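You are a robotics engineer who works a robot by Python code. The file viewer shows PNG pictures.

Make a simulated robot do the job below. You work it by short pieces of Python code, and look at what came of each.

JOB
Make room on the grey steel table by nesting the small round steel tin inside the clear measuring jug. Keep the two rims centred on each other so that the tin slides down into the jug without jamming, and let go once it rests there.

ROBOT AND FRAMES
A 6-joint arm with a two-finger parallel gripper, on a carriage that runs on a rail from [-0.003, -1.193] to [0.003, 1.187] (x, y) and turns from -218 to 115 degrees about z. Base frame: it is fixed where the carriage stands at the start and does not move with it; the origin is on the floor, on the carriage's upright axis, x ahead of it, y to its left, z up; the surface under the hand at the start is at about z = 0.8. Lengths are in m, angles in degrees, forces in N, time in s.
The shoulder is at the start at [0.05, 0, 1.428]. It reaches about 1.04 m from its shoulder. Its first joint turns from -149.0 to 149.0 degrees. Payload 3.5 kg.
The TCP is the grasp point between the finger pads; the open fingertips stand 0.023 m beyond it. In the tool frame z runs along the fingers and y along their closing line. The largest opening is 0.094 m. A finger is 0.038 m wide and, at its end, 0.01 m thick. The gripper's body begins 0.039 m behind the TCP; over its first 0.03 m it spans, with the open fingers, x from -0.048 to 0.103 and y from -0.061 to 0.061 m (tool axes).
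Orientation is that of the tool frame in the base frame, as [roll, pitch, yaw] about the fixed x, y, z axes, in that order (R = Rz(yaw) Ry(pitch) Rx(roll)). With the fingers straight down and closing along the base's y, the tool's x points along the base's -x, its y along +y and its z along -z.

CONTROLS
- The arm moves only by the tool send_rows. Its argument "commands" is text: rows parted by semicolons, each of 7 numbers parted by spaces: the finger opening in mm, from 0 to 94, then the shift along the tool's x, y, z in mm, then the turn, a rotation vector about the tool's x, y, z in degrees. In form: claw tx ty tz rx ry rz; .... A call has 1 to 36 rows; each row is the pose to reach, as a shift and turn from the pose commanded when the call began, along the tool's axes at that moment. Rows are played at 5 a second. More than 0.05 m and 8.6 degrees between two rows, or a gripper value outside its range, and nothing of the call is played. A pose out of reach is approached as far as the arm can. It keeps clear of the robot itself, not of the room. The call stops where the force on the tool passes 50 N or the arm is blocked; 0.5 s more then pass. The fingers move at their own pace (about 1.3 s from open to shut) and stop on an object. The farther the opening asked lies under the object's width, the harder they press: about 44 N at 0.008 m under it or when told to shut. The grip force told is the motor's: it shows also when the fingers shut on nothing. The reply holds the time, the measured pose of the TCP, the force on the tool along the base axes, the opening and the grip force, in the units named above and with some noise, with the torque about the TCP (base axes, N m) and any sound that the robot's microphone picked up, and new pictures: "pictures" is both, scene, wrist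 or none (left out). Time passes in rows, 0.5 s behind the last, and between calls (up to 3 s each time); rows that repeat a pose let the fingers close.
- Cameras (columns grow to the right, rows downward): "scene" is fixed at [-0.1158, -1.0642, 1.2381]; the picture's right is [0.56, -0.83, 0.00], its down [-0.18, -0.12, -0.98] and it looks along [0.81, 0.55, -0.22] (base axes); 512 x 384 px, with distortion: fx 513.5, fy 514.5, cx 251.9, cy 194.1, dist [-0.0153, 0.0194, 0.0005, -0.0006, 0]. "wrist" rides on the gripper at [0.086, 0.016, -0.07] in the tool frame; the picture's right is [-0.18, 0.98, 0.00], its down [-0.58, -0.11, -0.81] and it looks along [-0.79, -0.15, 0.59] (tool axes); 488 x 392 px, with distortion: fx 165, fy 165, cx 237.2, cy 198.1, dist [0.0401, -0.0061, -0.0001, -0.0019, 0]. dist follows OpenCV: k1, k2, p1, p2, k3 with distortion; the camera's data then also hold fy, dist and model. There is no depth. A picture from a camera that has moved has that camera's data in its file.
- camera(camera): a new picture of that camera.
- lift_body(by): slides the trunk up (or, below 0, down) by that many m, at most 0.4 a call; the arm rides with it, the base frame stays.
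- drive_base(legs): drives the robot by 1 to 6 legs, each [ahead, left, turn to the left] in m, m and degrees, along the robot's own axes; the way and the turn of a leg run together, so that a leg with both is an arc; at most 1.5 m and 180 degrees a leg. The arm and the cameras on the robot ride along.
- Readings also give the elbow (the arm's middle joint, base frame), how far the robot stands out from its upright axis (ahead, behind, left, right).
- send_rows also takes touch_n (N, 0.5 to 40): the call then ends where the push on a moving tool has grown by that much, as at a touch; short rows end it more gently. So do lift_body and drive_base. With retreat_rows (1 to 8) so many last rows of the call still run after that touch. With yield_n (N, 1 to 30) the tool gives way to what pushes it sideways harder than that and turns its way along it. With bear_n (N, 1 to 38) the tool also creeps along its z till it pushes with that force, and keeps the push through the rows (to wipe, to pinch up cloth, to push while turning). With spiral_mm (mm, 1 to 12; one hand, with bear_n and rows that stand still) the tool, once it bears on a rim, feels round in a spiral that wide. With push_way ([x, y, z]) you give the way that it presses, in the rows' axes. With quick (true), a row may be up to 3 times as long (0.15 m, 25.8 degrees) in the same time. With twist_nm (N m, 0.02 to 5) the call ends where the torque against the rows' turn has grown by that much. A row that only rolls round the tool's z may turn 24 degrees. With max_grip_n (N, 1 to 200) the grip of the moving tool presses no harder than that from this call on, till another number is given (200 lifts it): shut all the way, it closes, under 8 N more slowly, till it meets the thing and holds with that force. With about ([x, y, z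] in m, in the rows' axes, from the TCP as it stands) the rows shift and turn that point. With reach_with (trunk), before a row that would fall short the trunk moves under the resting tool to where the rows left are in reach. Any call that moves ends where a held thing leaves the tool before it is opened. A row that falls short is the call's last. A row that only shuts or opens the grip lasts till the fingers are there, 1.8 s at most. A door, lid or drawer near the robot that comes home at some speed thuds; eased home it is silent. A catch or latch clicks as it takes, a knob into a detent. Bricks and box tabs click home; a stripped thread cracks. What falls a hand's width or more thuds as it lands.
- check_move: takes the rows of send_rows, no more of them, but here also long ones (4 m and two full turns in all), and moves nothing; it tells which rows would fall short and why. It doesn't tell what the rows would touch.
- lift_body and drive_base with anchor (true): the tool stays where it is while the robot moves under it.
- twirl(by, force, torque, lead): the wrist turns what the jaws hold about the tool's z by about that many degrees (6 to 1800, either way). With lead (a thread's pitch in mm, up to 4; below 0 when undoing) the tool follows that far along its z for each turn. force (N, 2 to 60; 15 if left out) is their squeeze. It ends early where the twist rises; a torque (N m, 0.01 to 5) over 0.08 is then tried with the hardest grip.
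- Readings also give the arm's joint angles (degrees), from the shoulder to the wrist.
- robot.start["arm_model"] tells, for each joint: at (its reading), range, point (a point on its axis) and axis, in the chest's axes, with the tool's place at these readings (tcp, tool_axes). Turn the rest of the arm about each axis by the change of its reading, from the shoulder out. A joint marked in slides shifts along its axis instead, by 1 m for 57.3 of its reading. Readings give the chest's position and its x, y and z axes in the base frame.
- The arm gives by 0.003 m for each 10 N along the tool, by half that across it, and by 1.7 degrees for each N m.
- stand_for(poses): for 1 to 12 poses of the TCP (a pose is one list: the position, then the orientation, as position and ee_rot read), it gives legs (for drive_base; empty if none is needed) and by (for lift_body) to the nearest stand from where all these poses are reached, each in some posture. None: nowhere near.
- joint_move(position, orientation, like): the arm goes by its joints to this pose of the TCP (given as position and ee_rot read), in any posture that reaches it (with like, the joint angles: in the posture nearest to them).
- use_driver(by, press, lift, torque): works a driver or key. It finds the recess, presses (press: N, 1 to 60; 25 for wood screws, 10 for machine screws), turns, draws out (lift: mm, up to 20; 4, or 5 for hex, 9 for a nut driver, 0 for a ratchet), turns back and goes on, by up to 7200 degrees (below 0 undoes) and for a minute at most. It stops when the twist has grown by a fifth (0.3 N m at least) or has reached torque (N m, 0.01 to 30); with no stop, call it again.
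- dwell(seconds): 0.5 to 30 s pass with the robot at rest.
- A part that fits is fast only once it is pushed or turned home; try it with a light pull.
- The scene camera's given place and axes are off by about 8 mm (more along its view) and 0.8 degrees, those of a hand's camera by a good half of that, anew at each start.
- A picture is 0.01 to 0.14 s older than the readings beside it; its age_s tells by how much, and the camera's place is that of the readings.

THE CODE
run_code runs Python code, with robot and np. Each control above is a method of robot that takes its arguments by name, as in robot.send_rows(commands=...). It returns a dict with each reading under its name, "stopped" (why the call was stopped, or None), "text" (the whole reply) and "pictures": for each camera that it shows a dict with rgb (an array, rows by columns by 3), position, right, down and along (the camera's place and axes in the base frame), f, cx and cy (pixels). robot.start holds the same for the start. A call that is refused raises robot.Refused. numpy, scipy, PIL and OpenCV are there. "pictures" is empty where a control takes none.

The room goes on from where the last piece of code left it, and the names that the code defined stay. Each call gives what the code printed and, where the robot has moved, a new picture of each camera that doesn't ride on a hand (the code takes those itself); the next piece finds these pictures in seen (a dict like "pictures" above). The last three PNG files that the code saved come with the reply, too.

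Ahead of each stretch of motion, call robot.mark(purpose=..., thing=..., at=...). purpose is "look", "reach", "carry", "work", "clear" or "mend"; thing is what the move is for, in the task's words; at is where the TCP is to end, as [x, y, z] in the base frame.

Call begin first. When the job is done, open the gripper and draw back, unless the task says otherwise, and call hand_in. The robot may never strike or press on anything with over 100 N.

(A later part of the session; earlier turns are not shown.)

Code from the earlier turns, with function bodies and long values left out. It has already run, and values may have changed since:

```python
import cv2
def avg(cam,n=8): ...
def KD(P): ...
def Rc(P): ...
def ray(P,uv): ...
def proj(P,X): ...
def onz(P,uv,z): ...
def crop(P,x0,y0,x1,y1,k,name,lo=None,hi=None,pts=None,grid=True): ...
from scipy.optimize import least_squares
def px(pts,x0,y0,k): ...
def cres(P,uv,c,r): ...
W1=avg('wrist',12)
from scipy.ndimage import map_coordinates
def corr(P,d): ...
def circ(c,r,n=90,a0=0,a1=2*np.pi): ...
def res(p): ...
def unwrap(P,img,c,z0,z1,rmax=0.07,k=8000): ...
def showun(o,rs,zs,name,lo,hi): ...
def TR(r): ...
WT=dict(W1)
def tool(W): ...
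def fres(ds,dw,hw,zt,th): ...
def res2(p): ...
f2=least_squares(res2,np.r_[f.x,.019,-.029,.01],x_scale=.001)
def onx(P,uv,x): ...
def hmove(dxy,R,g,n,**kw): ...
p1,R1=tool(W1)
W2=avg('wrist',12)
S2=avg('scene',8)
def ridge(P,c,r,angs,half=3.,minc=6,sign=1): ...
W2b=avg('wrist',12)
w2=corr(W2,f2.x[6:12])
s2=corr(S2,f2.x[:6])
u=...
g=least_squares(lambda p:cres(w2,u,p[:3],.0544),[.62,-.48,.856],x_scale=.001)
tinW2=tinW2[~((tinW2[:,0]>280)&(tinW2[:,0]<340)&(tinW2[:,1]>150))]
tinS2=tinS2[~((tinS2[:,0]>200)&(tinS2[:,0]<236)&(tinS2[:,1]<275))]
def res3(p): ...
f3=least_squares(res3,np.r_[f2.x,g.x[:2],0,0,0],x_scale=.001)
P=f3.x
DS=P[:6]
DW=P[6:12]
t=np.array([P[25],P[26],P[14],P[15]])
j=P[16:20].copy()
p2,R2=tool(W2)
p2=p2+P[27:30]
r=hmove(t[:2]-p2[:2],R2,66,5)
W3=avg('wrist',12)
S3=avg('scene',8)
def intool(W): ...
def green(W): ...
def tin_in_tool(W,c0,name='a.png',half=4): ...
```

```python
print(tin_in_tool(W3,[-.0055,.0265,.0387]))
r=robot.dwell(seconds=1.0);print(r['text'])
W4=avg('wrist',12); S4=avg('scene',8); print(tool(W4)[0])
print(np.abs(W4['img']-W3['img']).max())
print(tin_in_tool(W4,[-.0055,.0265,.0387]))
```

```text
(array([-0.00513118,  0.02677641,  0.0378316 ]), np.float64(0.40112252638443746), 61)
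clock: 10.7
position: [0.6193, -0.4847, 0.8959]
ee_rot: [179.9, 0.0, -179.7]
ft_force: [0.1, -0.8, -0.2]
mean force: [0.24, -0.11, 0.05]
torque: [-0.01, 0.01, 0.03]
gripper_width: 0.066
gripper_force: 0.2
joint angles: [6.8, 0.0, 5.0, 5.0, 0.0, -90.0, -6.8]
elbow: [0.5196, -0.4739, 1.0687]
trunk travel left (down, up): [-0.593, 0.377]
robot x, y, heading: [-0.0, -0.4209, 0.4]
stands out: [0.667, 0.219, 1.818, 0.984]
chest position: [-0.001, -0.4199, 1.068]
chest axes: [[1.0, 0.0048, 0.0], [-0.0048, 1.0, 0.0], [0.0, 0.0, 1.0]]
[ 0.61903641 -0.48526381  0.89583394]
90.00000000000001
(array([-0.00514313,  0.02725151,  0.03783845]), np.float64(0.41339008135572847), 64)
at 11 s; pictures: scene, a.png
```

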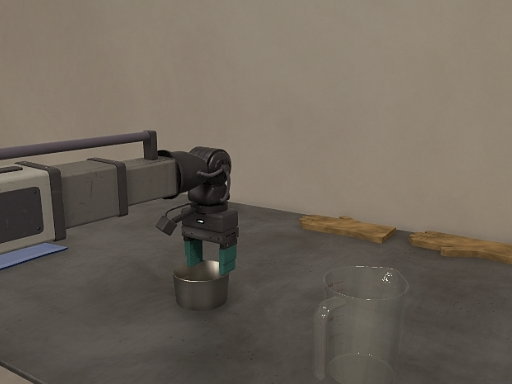

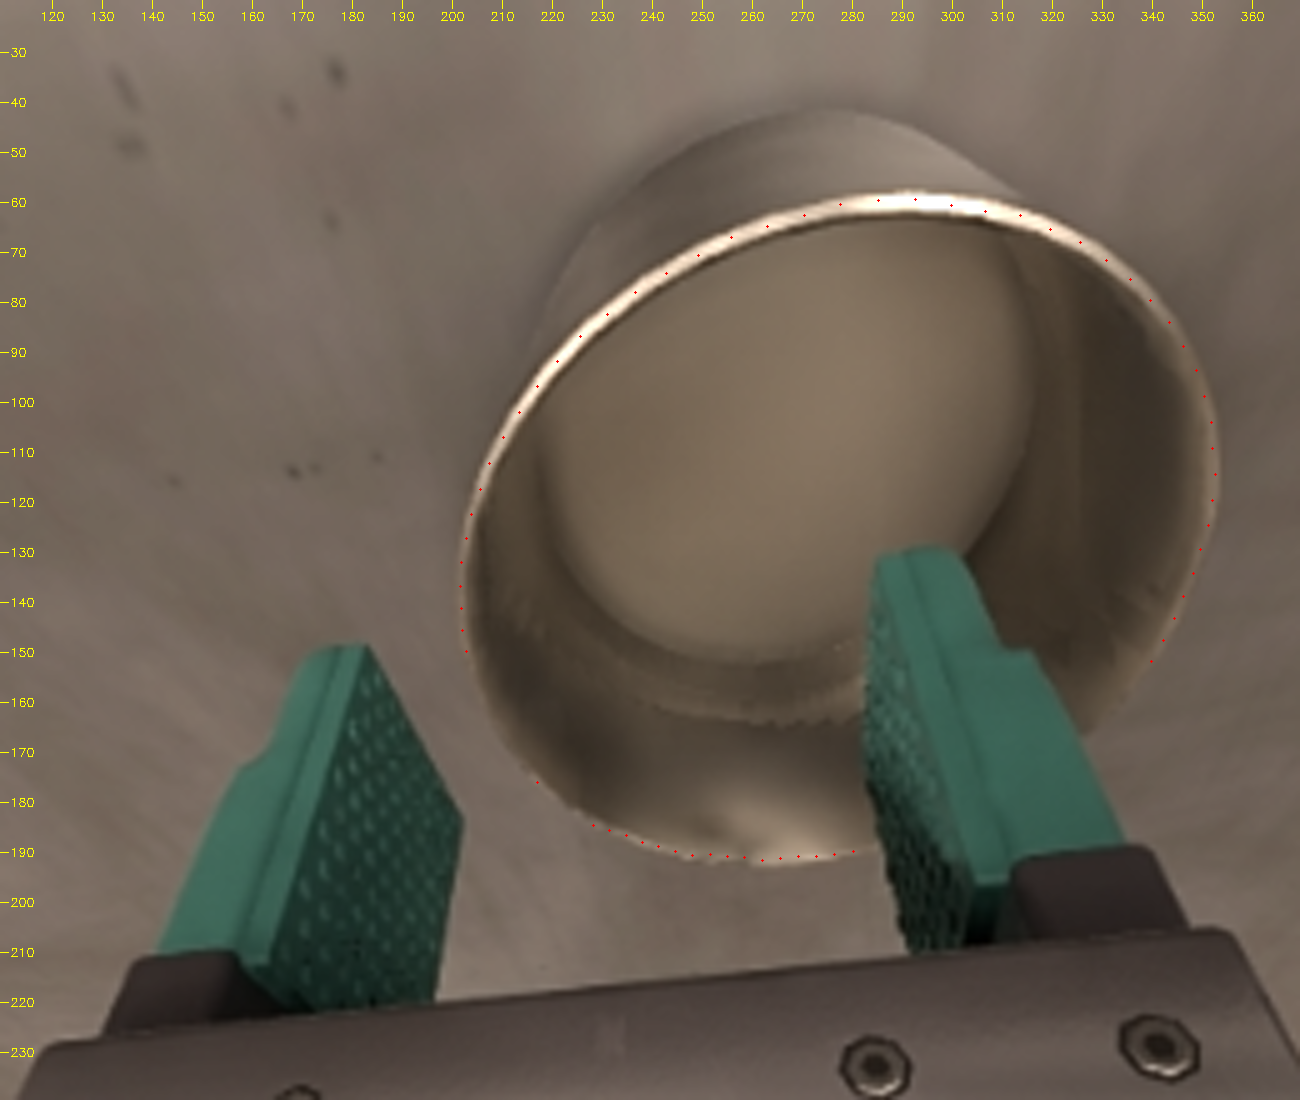

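```python
def tmove(d,g,n,**kw):
    rows=['%.1f %.2f %.2f 0 0 0 0'%(g,(u*u*(3-2*u))*d[0]*1000,(u*u*(3-2*u))*d[1]*1000) for u in np.arange(1,n+1)/n]
    return robot.send_rows(commands='; '.join(rows),**kw)
robot.mark(purpose='reach',thing='small round steel tin',at=[0.6245,-0.4577,0.867])
r=tmove([-.0051,.0272],66,3);print(r['position'])
W5=avg('wrist',8); c,sd,n=tin_in_tool(W5,[0,0,.0378]);print(c,sd,n)
if n>35 and sd<.6 and np.hypot(c[0],c[1])<.003:
    r=robot.lift_body(by=-float(c[2]-.023+.014),touch_n=5);print(r['text'])
    W6=avg('wrist',8); S6=avg('scene',8); print(tin_in_tool(W6,[c[0],c[1],.009]))
    crop(S6,150,215,260,325,10,'b.png',0,200)
```

```text
[0.6247, -0.4576, 0.8965]
[0.00079644 0.00047655 0.03820781] 0.4156242622793714 53
clock: 13.9
position: [0.6235, -0.4578, 0.8671]
ee_rot: [179.9, 0.0, -179.7]
ft_force: [-0.2, 0.3, -0.3]
torque: [0.01, -0.02, 0.0]
gripper_width: 0.066
gripper_force: 0.1
joint angles: [4.0, 0.0, 5.1, 5.1, 0.0, -90.0, -4.0]
elbow: [0.5241, -0.4515, 1.0416]
trunk travel left (down, up): [-0.564, 0.406]
robot x, y, heading: [-0.0, -0.4209, 0.4]
stands out: [0.673, 0.218, 1.818, 0.984]
chest position: [-0.0012, -0.4213, 1.0385]
chest axes: [[1.0, 0.0048, 0.0], [-0.0048, 1.0, 0.0], [0.0, 0.0, 1.0]]
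(array([0.00043024, 0.00002464, 0.00762516]), np.float64(0.7155968591083299), 32)
at 14 s; pictures: scene, a.png, b.png
```

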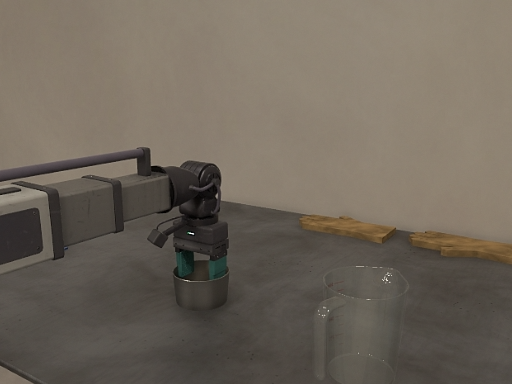

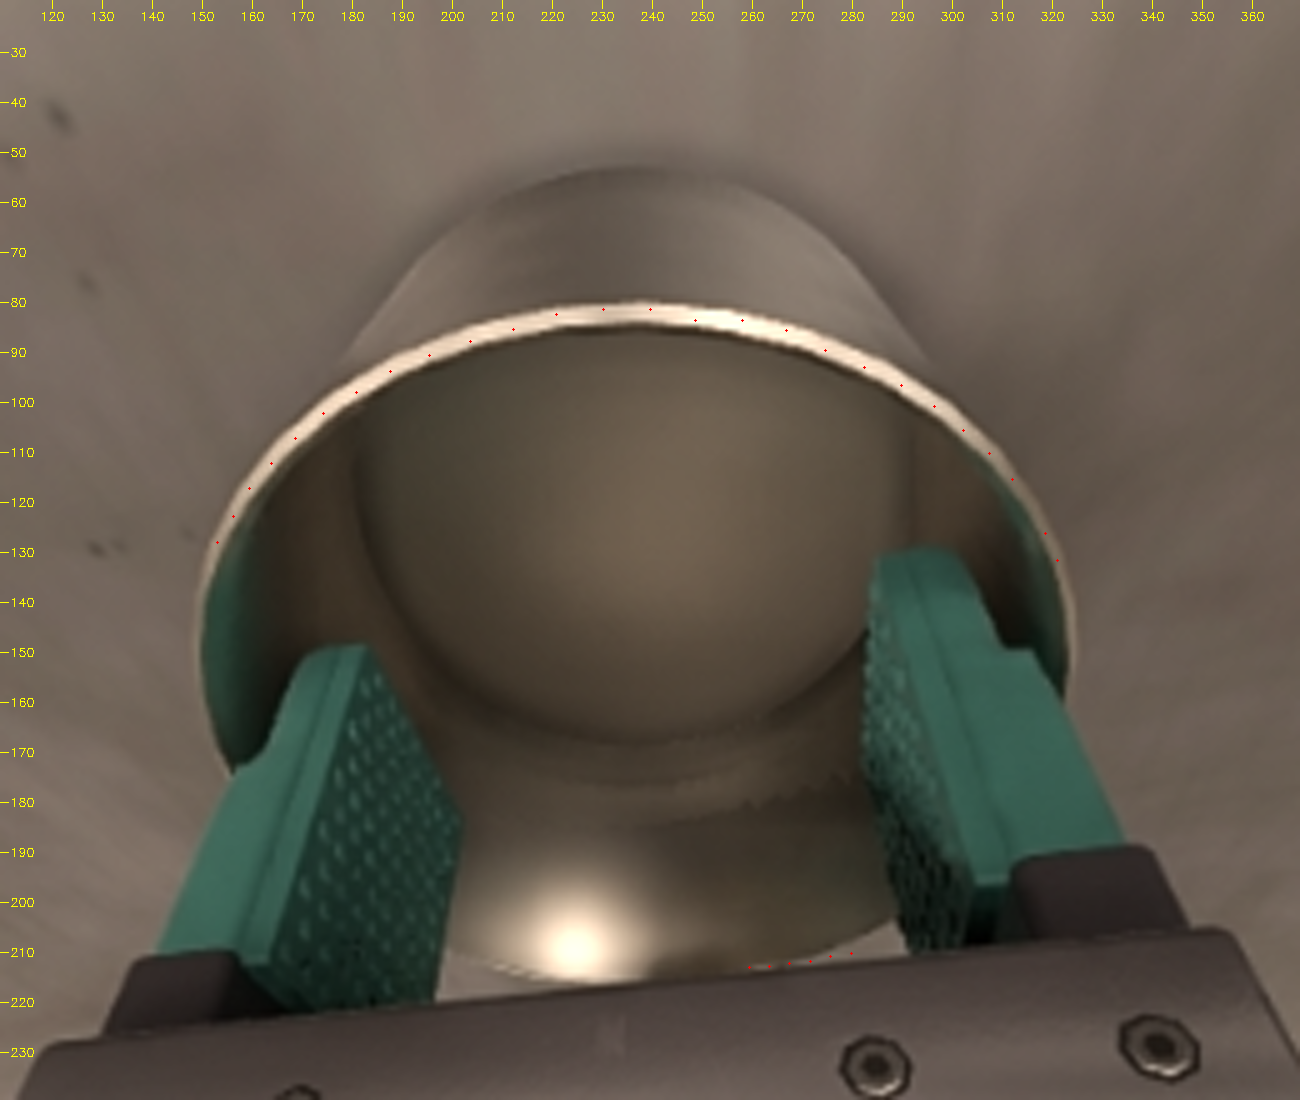

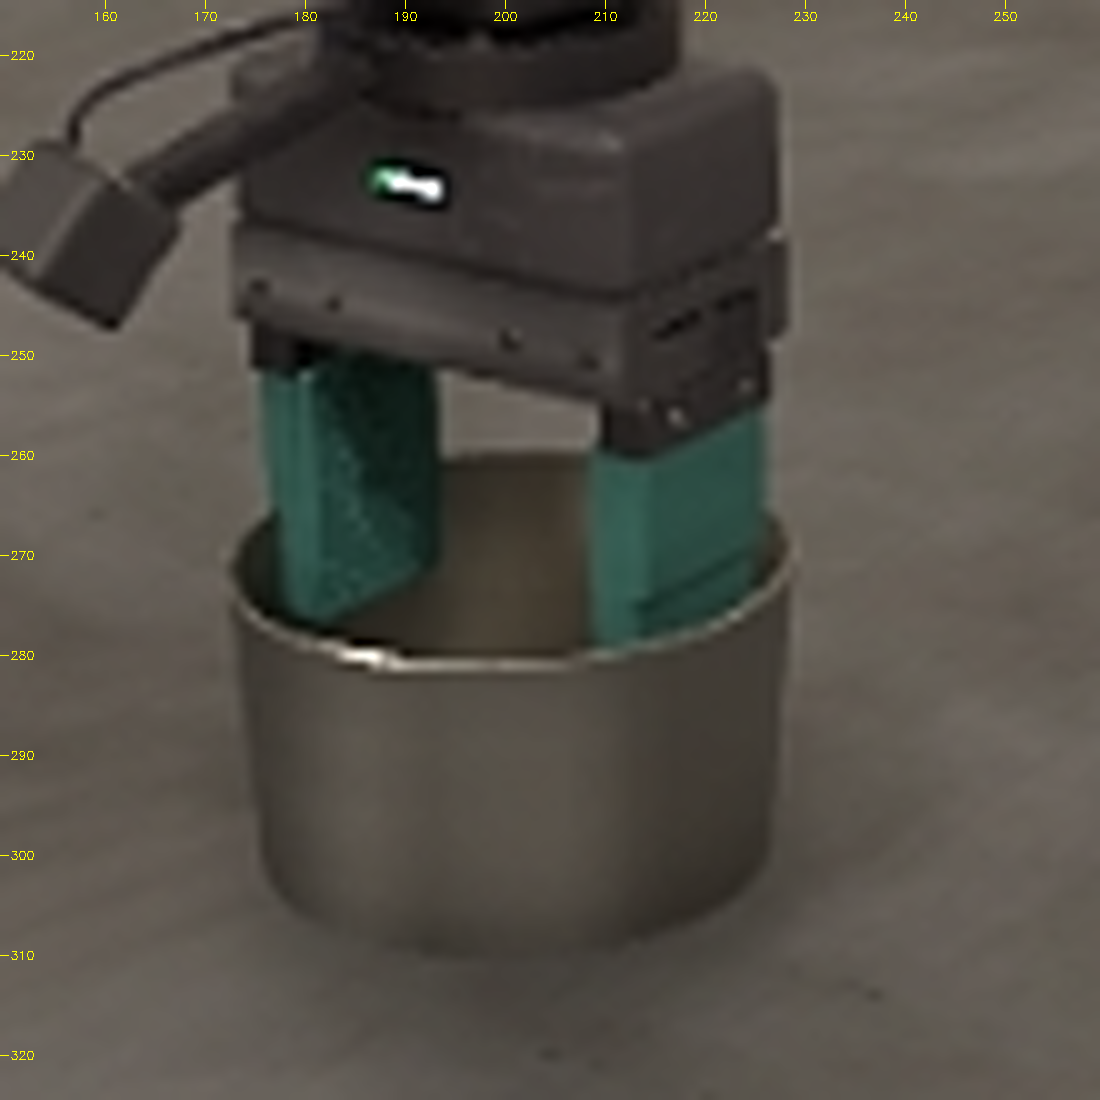

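```python
robot.mark(purpose='reach',thing='small round steel tin',at=[0.624,-0.4577,0.867])
r=robot.send_rows(commands='72 0.4 0 0 0 0 0; 76 0.4 0 0 0 0 0; 79.5 0.4 0 0 0 0 0; 83 0.4 0 0 0 0 0');print(r['text'])
W7=avg('wrist',8); S7=avg('scene',8); print(tin_in_tool(W7,[0,0,.008]))
crop(S7,150,215,260,325,10,'b.png',0,200)
```

```text
clock: 20.5
position: [0.6234, -0.4578, 0.867]
ee_rot: [179.9, 0.1, -179.8]
ft_force: [0.7, -0.1, -1.3]
mean force: [0.12, 0.05, -0.2]
torque: [0.02, 0.0, 0.01]
gripper_width: 0.0766
gripper_force: 0.0
joint angles: [4.0, 0.0, 5.0, 5.0, 0.0, -89.9, -4.0]
elbow: [0.5241, -0.4515, 1.0416]
joints allow a turn about the tool's z of: [170.0, -160.0]
trunk travel left (down, up): [-0.564, 0.406]
robot x, y, heading: [-0.0, -0.4209, 0.4]
stands out: [0.673, 0.218, 1.818, 0.984]
chest position: [-0.0012, -0.4213, 1.0385]
chest axes: [[1.0, 0.0048, -0.0001], [-0.0048, 1.0, 0.0], [0.0001, 0.0, 1.0]]
(array([ 0.0007627 , -0.00011427,  0.00738683]), np.float64(0.6828911869981973), 33)
at 24 s; pictures: scene, a.png, b.png
```

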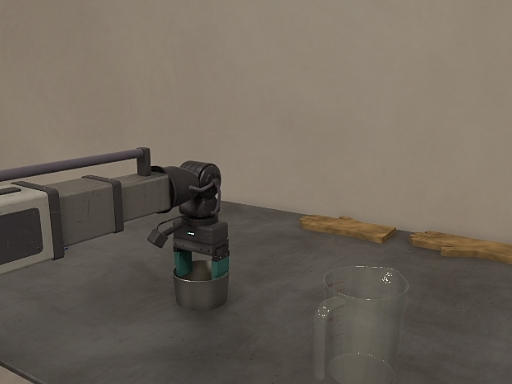

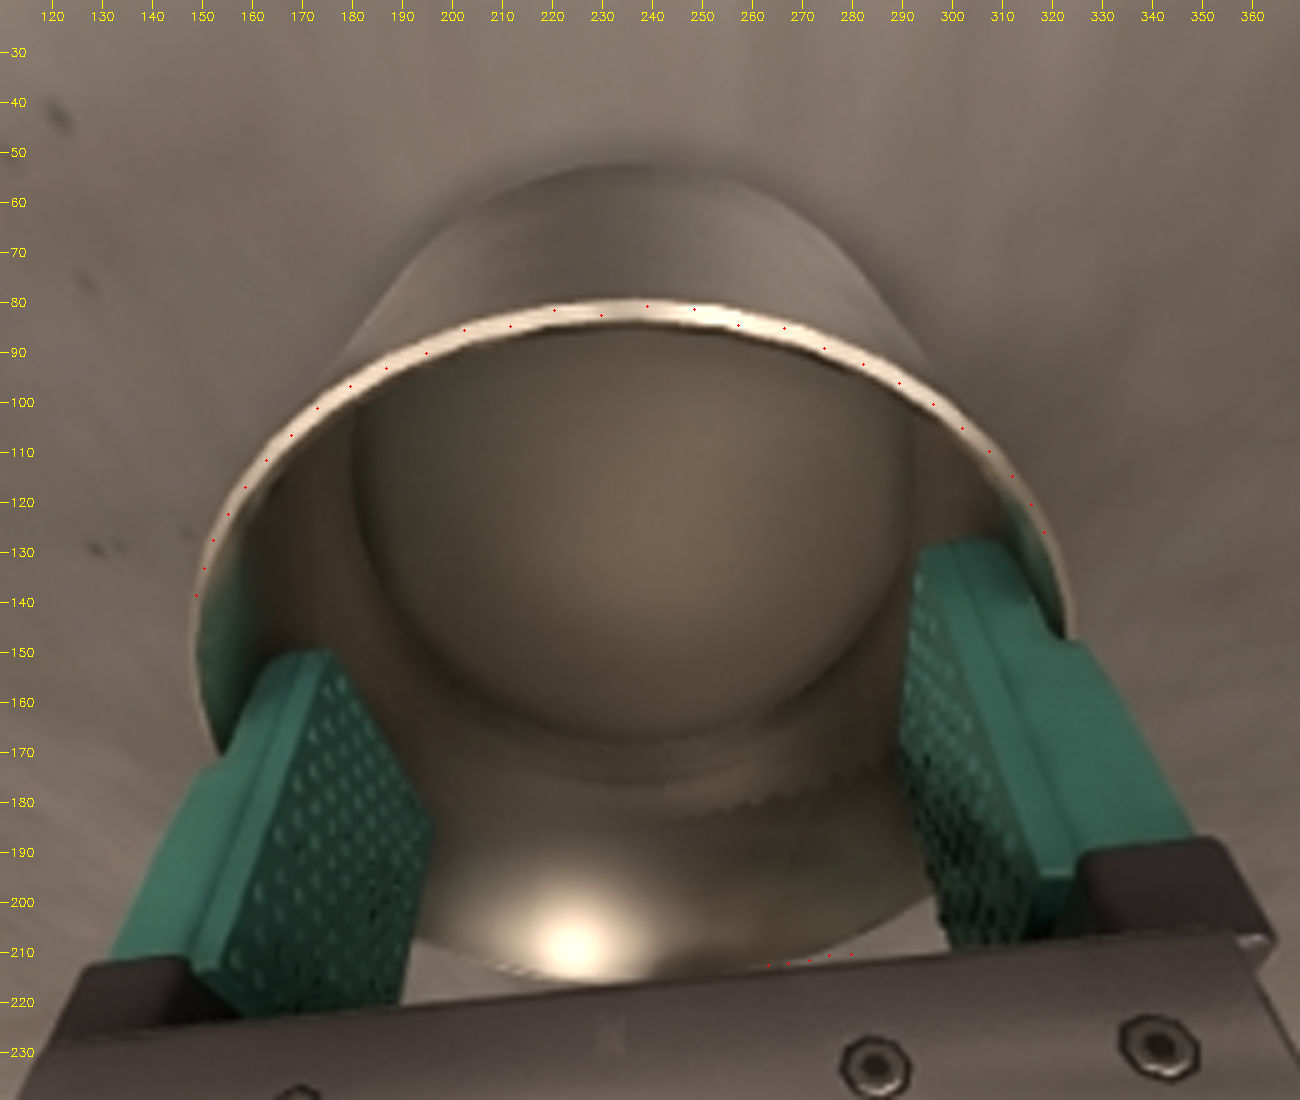

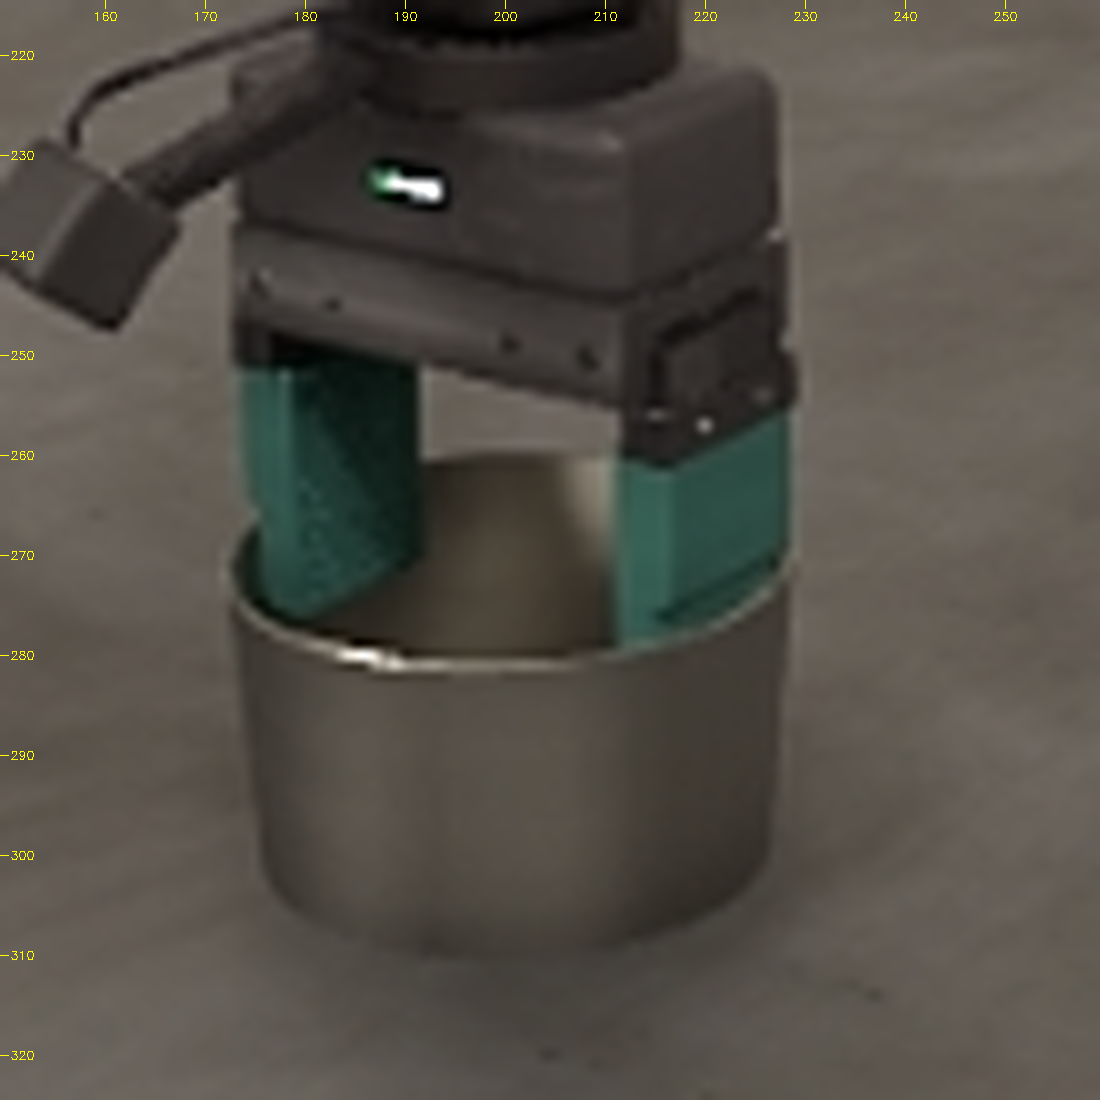

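```python
robot.mark(purpose='carry',thing='small round steel tin',at=[float(j[0]),float(j[1]),1.032])
r=robot.lift_body(by=0.015);print(r['text'])
W8=avg('wrist',4); c,sd,n=tin_in_tool(W8,[0.0007,0,.0075]);print(c,sd,n)
if n>22 and sd<1 and abs(c[2]-.0074)<.0012 and np.hypot(c[0],c[1])<.002:
    r=robot.lift_body(by=0.15);print(r['text'])
    W9=avg('wrist',8); print(tin_in_tool(W9,c))
    crop(W9,0,0,488,392,3,'c.png',grid=False,pts=proj(corr(W9,DW),circ(j,j[3])))
S9=avg('scene',8)
crop(S9,140,120,420,384,4,'b.png',0,200,pts=proj(corr(S9,DS),circ(j,j[3],40)))
```

```text
clock: 24.4
position: [0.623, -0.4565, 0.8825]
ee_rot: [179.9, 0.1, -179.8]
ft_force: [0.6, -0.5, -1.2]
torque: [0.0, 0.02, 0.0]
gripper_width: 0.0766
gripper_force: 0.0
joint angles: [4.0, 0.0, 5.0, 5.0, 0.0, -89.9, -4.0]
elbow: [0.5242, -0.4542, 1.054]
trunk travel left (down, up): [-0.579, 0.391]
robot x, y, heading: [-0.0, -0.4209, 0.4]
stands out: [0.673, 0.219, 1.818, 0.984]
chest position: [-0.0016, -0.4195, 1.0528]
chest axes: [[1.0, 0.0048, -0.0001], [-0.0048, 1.0, 0.0], [0.0001, 0.0, 1.0]]
[ 0.00072165 -0.00012309  0.00757741] 0.6985428672164923 35
clock: 29.1
position: [0.6251, -0.4592, 1.0327]
ee_rot: [179.9, 0.1, -179.8]
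ft_force: [-0.6, -0.2, -0.8]
torque: [0.02, -0.04, -0.03]
gripper_width: 0.0766
gripper_force: 0.0
joint angles: [4.0, 0.0, 5.0, 5.0, 0.0, -89.9, -4.0]
elbow: [0.5258, -0.4513, 1.2051]
trunk travel left (down, up): [-0.729, 0.241]
robot x, y, heading: [-0.0, -0.4209, 0.4]
stands out: [0.673, 0.219, 1.818, 0.984]
chest position: [-0.0007, -0.4221, 1.204]
chest axes: [[1.0, 0.0048, 0.0], [-0.0048, 1.0, 0.0], [0.0, 0.0, 1.0]]
(array([ 0.0007327 , -0.00009662,  0.00759695]), np.float64(0.5841177848690071), 36)
at 34 s; pictures: scene, a.png, c.png, b.png
```

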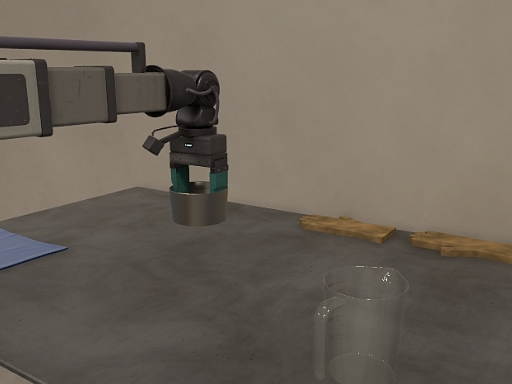

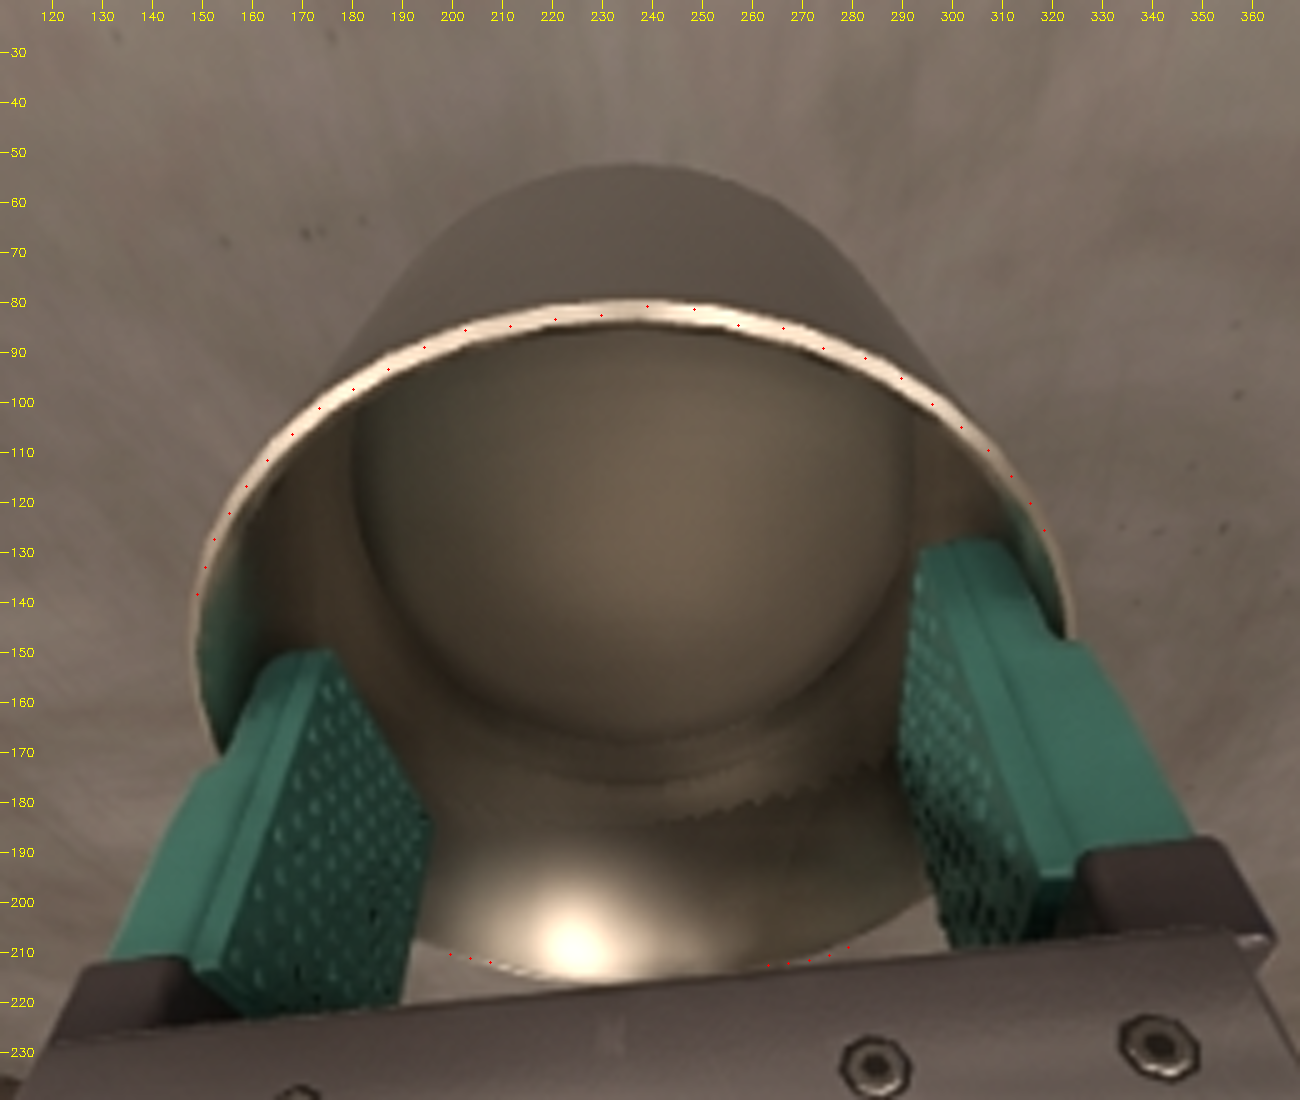

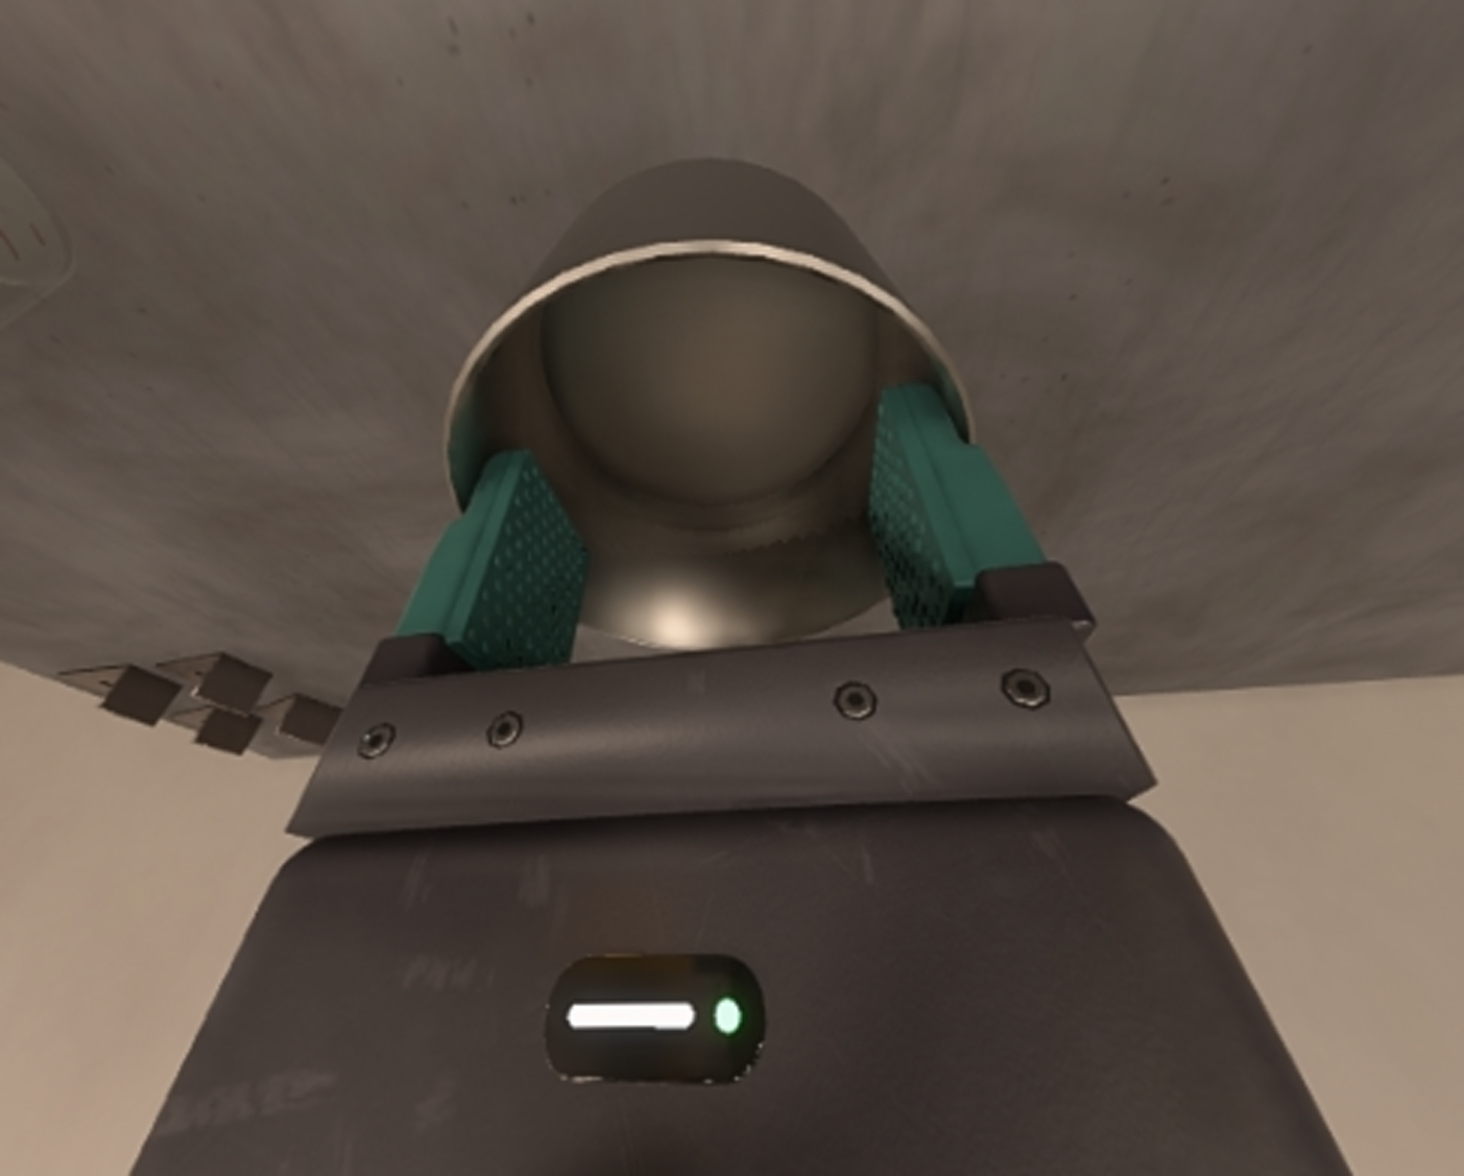

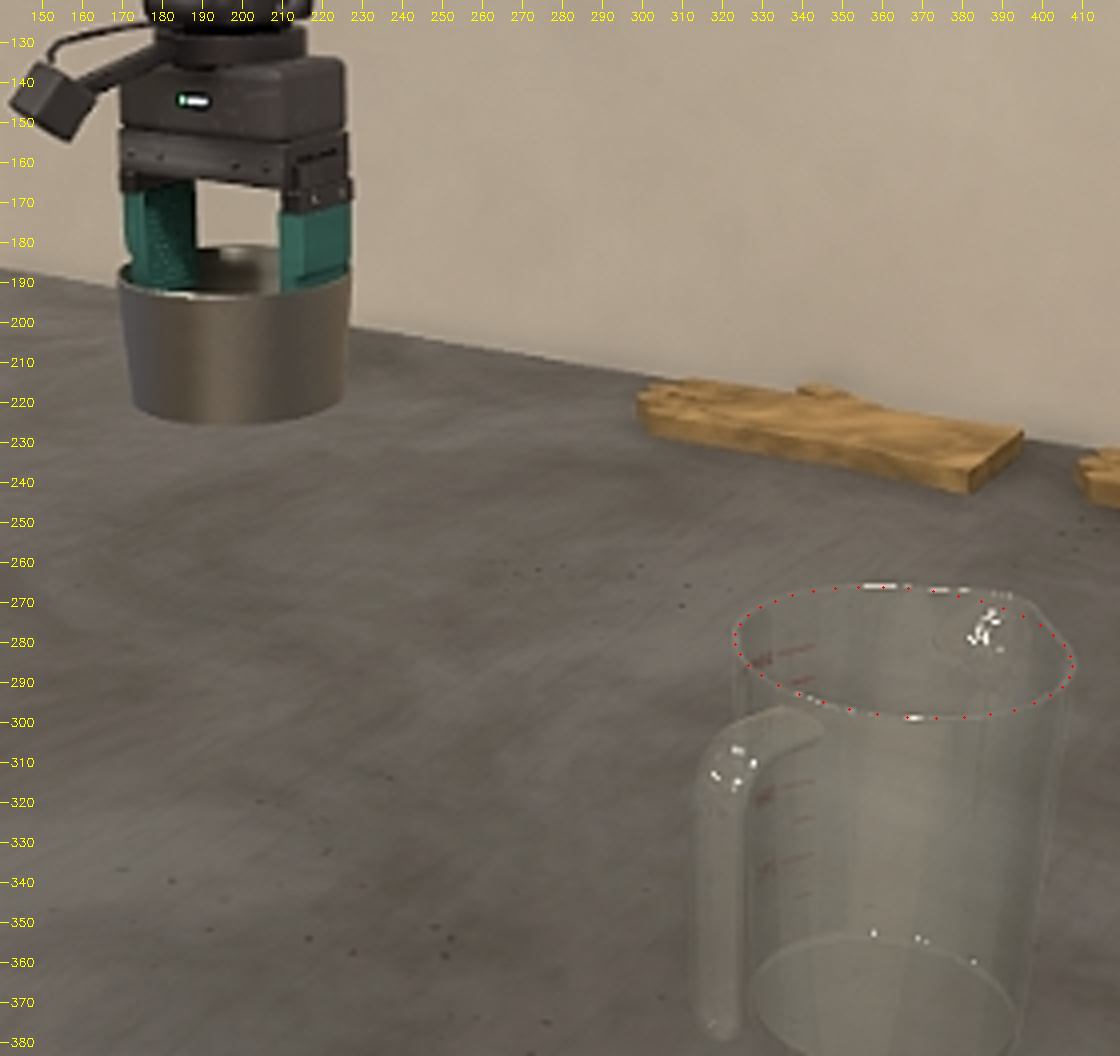

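```python
_,R9=tool(W9); d=R9.T@np.array([j[0]+.0007-.624,j[1]+.458,0]); n=14
rows='; '.join('83 %.2f %.2f 0 0 0 0'%((u*u*(3-2*u))*d[0]*1000,(u*u*(3-2*u))*d[1]*1000) for u in np.arange(1,n+1)/n)
ck=robot.check_move(commands=rows)['text'];print(ck)
if 'would fall short' not in ck:
    robot.mark(purpose='carry',thing='small round steel tin',at=[float(j[0]),float(j[1]),1.032])
    r=robot.send_rows(commands=rows);print(r['text'])
    W10=avg('wrist',12); S10=avg('scene',12); print(tin_in_tool(W10,c),tool(W10)[0])
    crop(W10,130,0,350,160,6,'a.png',40,160)
    crop(S10,290,140,440,384,5,'b.png',0,200,pts=proj(corr(S10,DS),circ(j,j[3],40)))
```

```text
every row is in reach
clock: 39.0
position: [0.578, -0.7112, 1.0325]
ee_rot: [179.9, 0.1, -179.8]
ft_force: [-1.1, 0.1, -0.8]
torque: [0.0, 0.01, -0.02]
gripper_width: 0.0766
gripper_force: 0.1
joint angles: [29.0, 0.0, 5.8, 5.8, 0.0, -89.9, -29.0]
elbow: [0.4907, -0.6625, 1.1994]
out of reach, approached as far as the arm can: row 10 (row 10: the arm can't take that pose from this posture; short by 0.035 m and 0.0 degrees)
joints allow a turn about the tool's z of: [200.0, -140.0]
trunk travel left (down, up): [-0.729, 0.241]
robot x, y, heading: [-0.0, -0.4209, 0.4]
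stands out: [0.628, 0.219, 1.818, 0.984]
chest position: [0.0, -0.4205, 1.204]
chest axes: [[1.0, 0.0047, 0.0], [-0.0047, 1.0, 0.0], [0.0, 0.0, 1.0]]
(array([ 0.00062789, -0.00007314,  0.00762765]), np.float64(0.7063825686271755), 38) [ 0.57749197 -0.71113658  1.02985604]
at 44 s; pictures: scene, a.png, b.png
```

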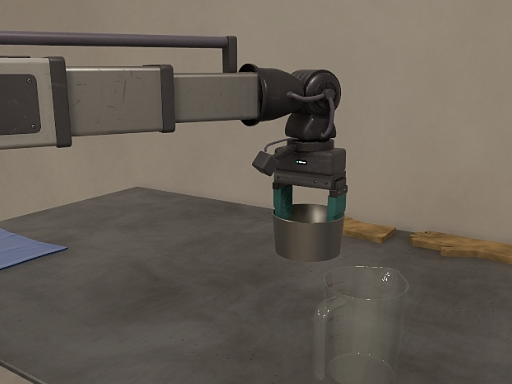

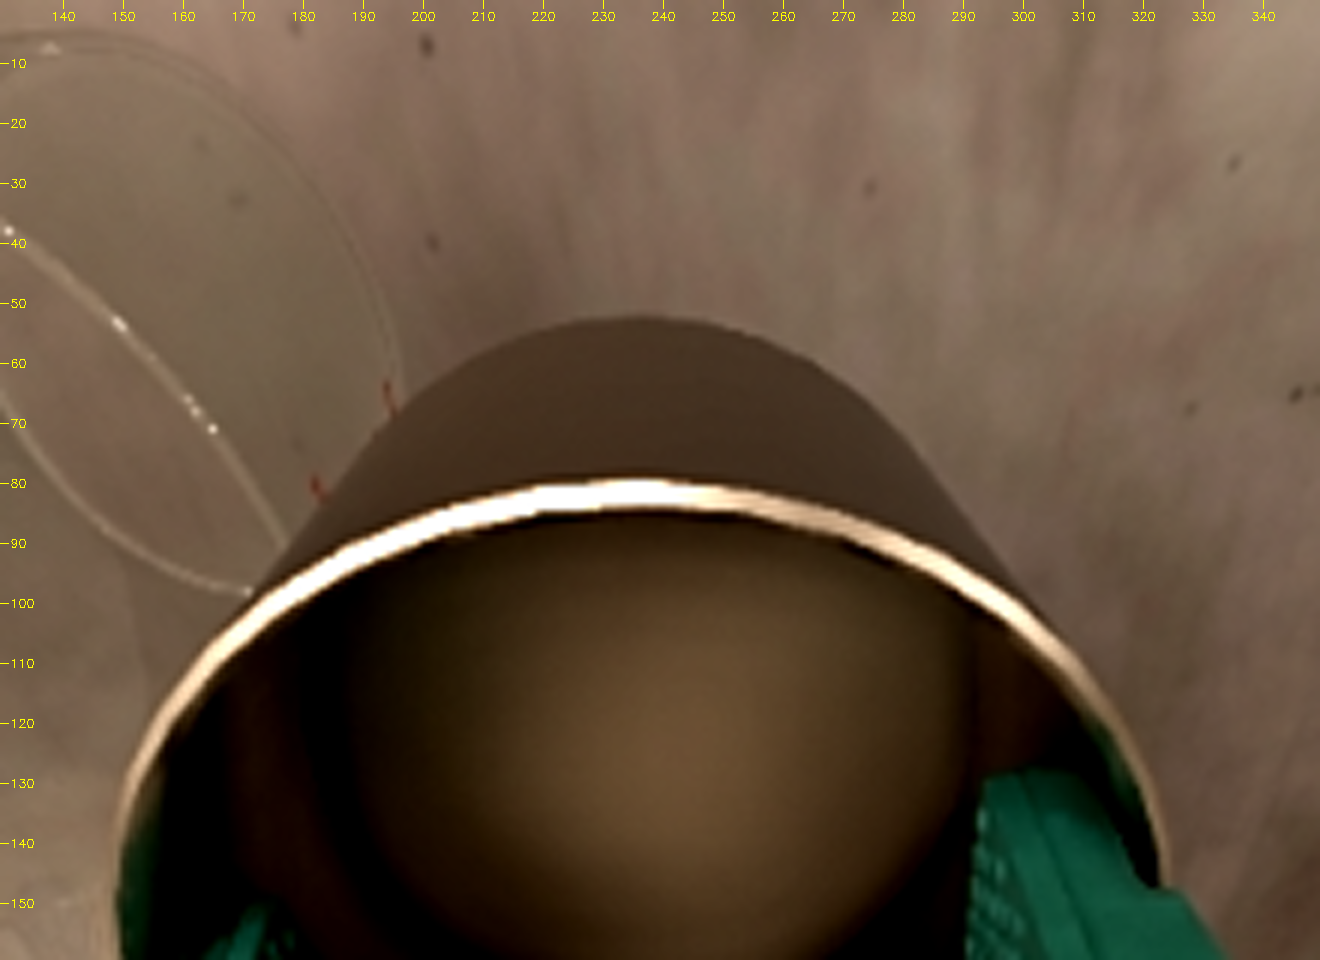

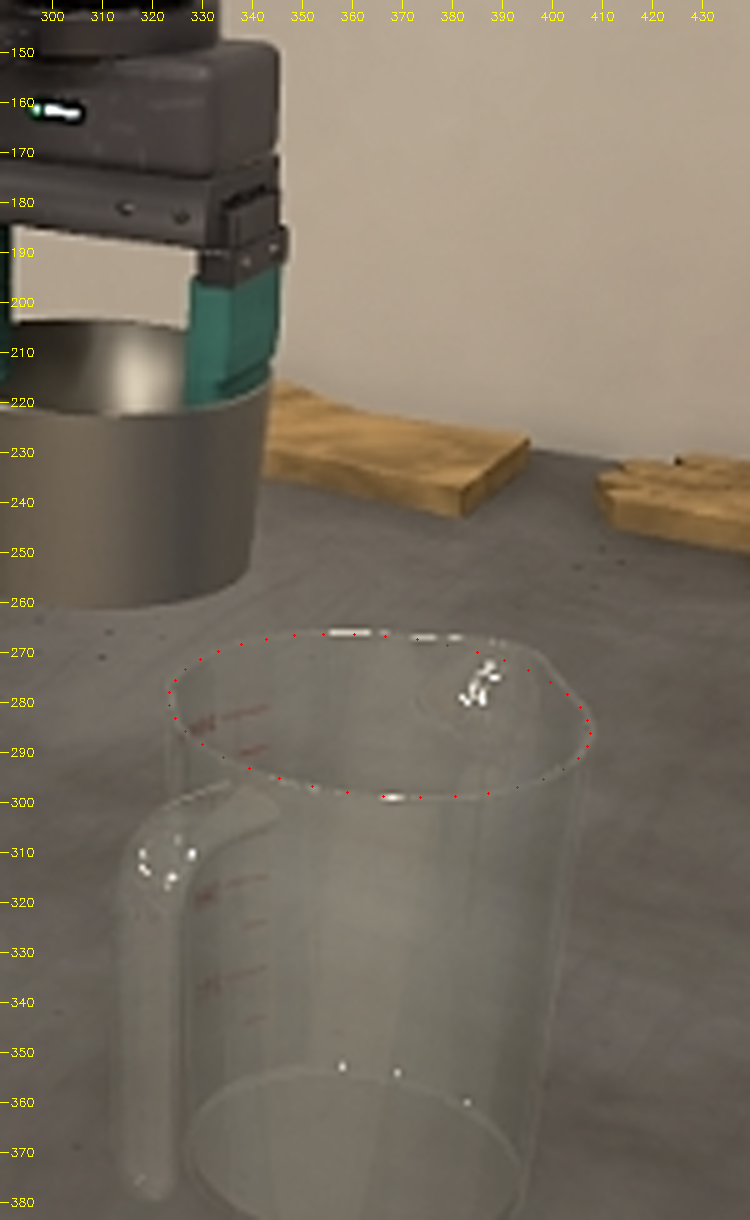

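```python
def jug_in_tool(W,c0,name='a.png',box=(0,0,400,200),k=3,half=4,fixz=None,angs=None):
    Q=intool(W); c=np.array(c0,float)
    m=np.zeros(W['img'].shape[:2],np.uint8)
    hull=cv2.convexHull(proj(Q,np.r_[circ([.0007,0,.0076],.0558),circ([.0007,0,.0696],.0505)]).round().astype(np.int32))
    cv2.fillConvexPoly(m,hull,1); m=cv2.dilate(m,np.ones((5,5),np.uint8))|green(W)
    for it in range(3):
        u=ridge(Q,c,.059,np.radians(np.arange(-125,126,4)) if angs is None else angs,half=half,minc=3)
        u=u[(u[:,0]>2)&(u[:,1]>2)&(u[:,0]<485)]
        u=u[m[u[:,1].round().astype(int),u[:,0].round().astype(int)]==0]
        g=least_squares(lambda p:np.r_[cres(Q,u,p[:3],.059),0 if fixz is None else (p[2]-fixz)/.0003],c+1e-5,x_scale=.001,loss='soft_l1',f_scale=.5); c=g.x
    crop(Q,*box,k,name,40,170,pts=u)
    return c,g.fun.std(),len(u)
p10,R10=TR(r); c0=R10.T@(j[:3]-p10); print(c0)
cj,sd,n=jug_in_tool(W10,c0,box=(0,0,220,180),k=6);print(cj,sd,n)
for tz in (-3,-2,-1,-.5,0,.5,1,2,3):
    print(tz,robot.check_move(commands='83 %.2f %.2f %.2f 0 0 0'%(cj[0]*1000,cj[1]*1000,tz))['text'][:140])
```

```text
[ 0.02237071 -0.10595951  0.09147476]
[ 0.02434321 -0.10483056  0.08893997] 0.3029490029858422 52
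-3 would fall short: row 1 (row 1: the arm can't take that pose from this posture; short by 0.072 m and 0.0 degrees; no clear posture reaches t
-2 would fall short: row 1 (row 1: the arm can't take that pose from this posture; short by 0.06 m and 0.0 degrees; no clear posture reaches th
-1 would fall short: row 1 (row 1: the arm can't take that pose from this posture; short by 0.048 m and 0.0 degrees; no clear posture reaches t
-0.5 every row is in reach
0 every row is in reach
0.5 every row is in reach
1 every row is in reach
2 every row is in reach
3 every row is in reach
at 47 s; pictures: scene, a.png
```

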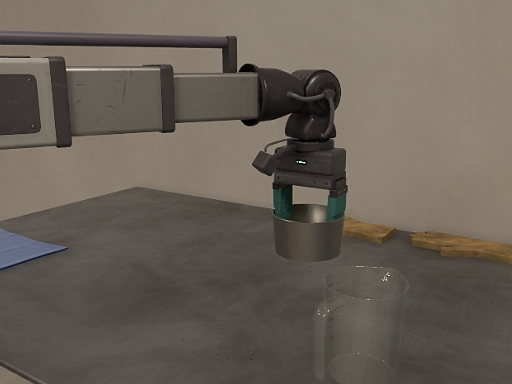

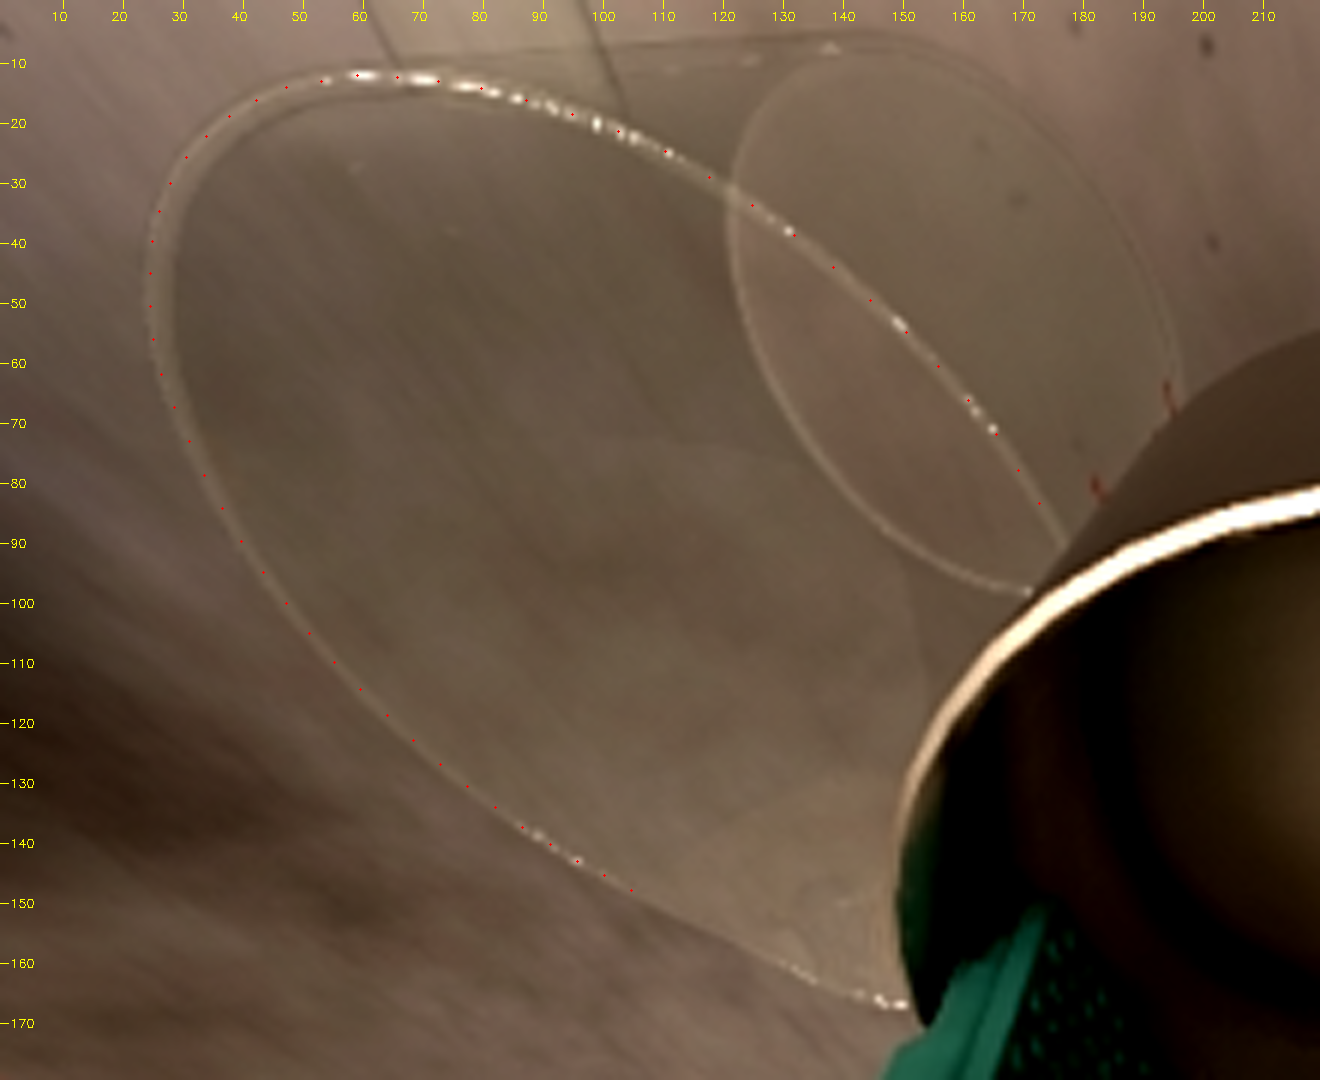

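```python
d=[.0225,-.1055]; n=7
rows='; '.join('83 %.2f %.2f %.2f 0 0 0'%((u*u*(3-2*u))*d[0]*1000,(u*u*(3-2*u))*d[1]*1000,1.2+.3*u) for u in np.arange(1,n+1)/n)
ck=robot.check_move(commands=rows)['text'];print(ck)
if 'would fall short' not in ck:
    robot.mark(purpose='carry',thing='small round steel tin',at=[float(j[0]),float(j[1]),1.032])
    r=robot.send_rows(commands=rows);print(r['text'])
    W11=avg('wrist',12); S11=avg('scene',12); print(tin_in_tool(W11,c),tool(W11)[0])
    print(jug_in_tool(W11,[.001,0,.09],box=(130,0,350,160),k=6,fixz=.09))
    print(jug_in_tool(W11,[.001,0,.09],box=(130,0,350,160),k=6))
    pp,RR=TR(r)
    crop(S11,290,160,450,330,7,'b.png',0,200,pts=proj(corr(S11,DS),np.r_[circ(j,j[3],40),circ([j[0],j[1],1.0245],.0544,40),circ([j[0],j[1],.9625],.0503,40)]))
```

```text
every row is in reach
clock: 50.7
position: [0.5555, -0.817, 1.0307]
ee_rot: [179.9, 0.1, -179.8]
ft_force: [1.0, -0.8, -1.2]
torque: [0.03, 0.0, 0.0]
gripper_width: 0.0766
gripper_force: 0.1
joint angles: [38.3, 0.0, 7.0, 7.0, 0.1, -89.9, -38.3]
elbow: [0.4766, -0.7525, 1.2042]
joints allow a turn about the tool's z of: [210.0, -130.0]
trunk travel left (down, up): [-0.729, 0.241]
robot x, y, heading: [-0.0, -0.4209, 0.4]
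stands out: [0.607, 0.218, 1.818, 0.984]
chest position: [0.0, -0.4205, 1.204]
chest axes: [[1.0, 0.0048, 0.0], [-0.0048, 1.0, 0.0], [0.0, 0.0, 1.0]]
(array([ 0.00053465, -0.00012442,  0.00788444]), np.float64(0.6050689913753696), 36) [ 0.55555068 -0.81608008  1.03141754]
(array([0.00169131, 0.00153933, 0.08996718]), np.float64(0.3565161674117842), 36)
(array([0.0017243 , 0.00153775, 0.08936446]), np.float64(0.34292179752537094), 36)
at 55 s; pictures: scene, a.png, b.png
```

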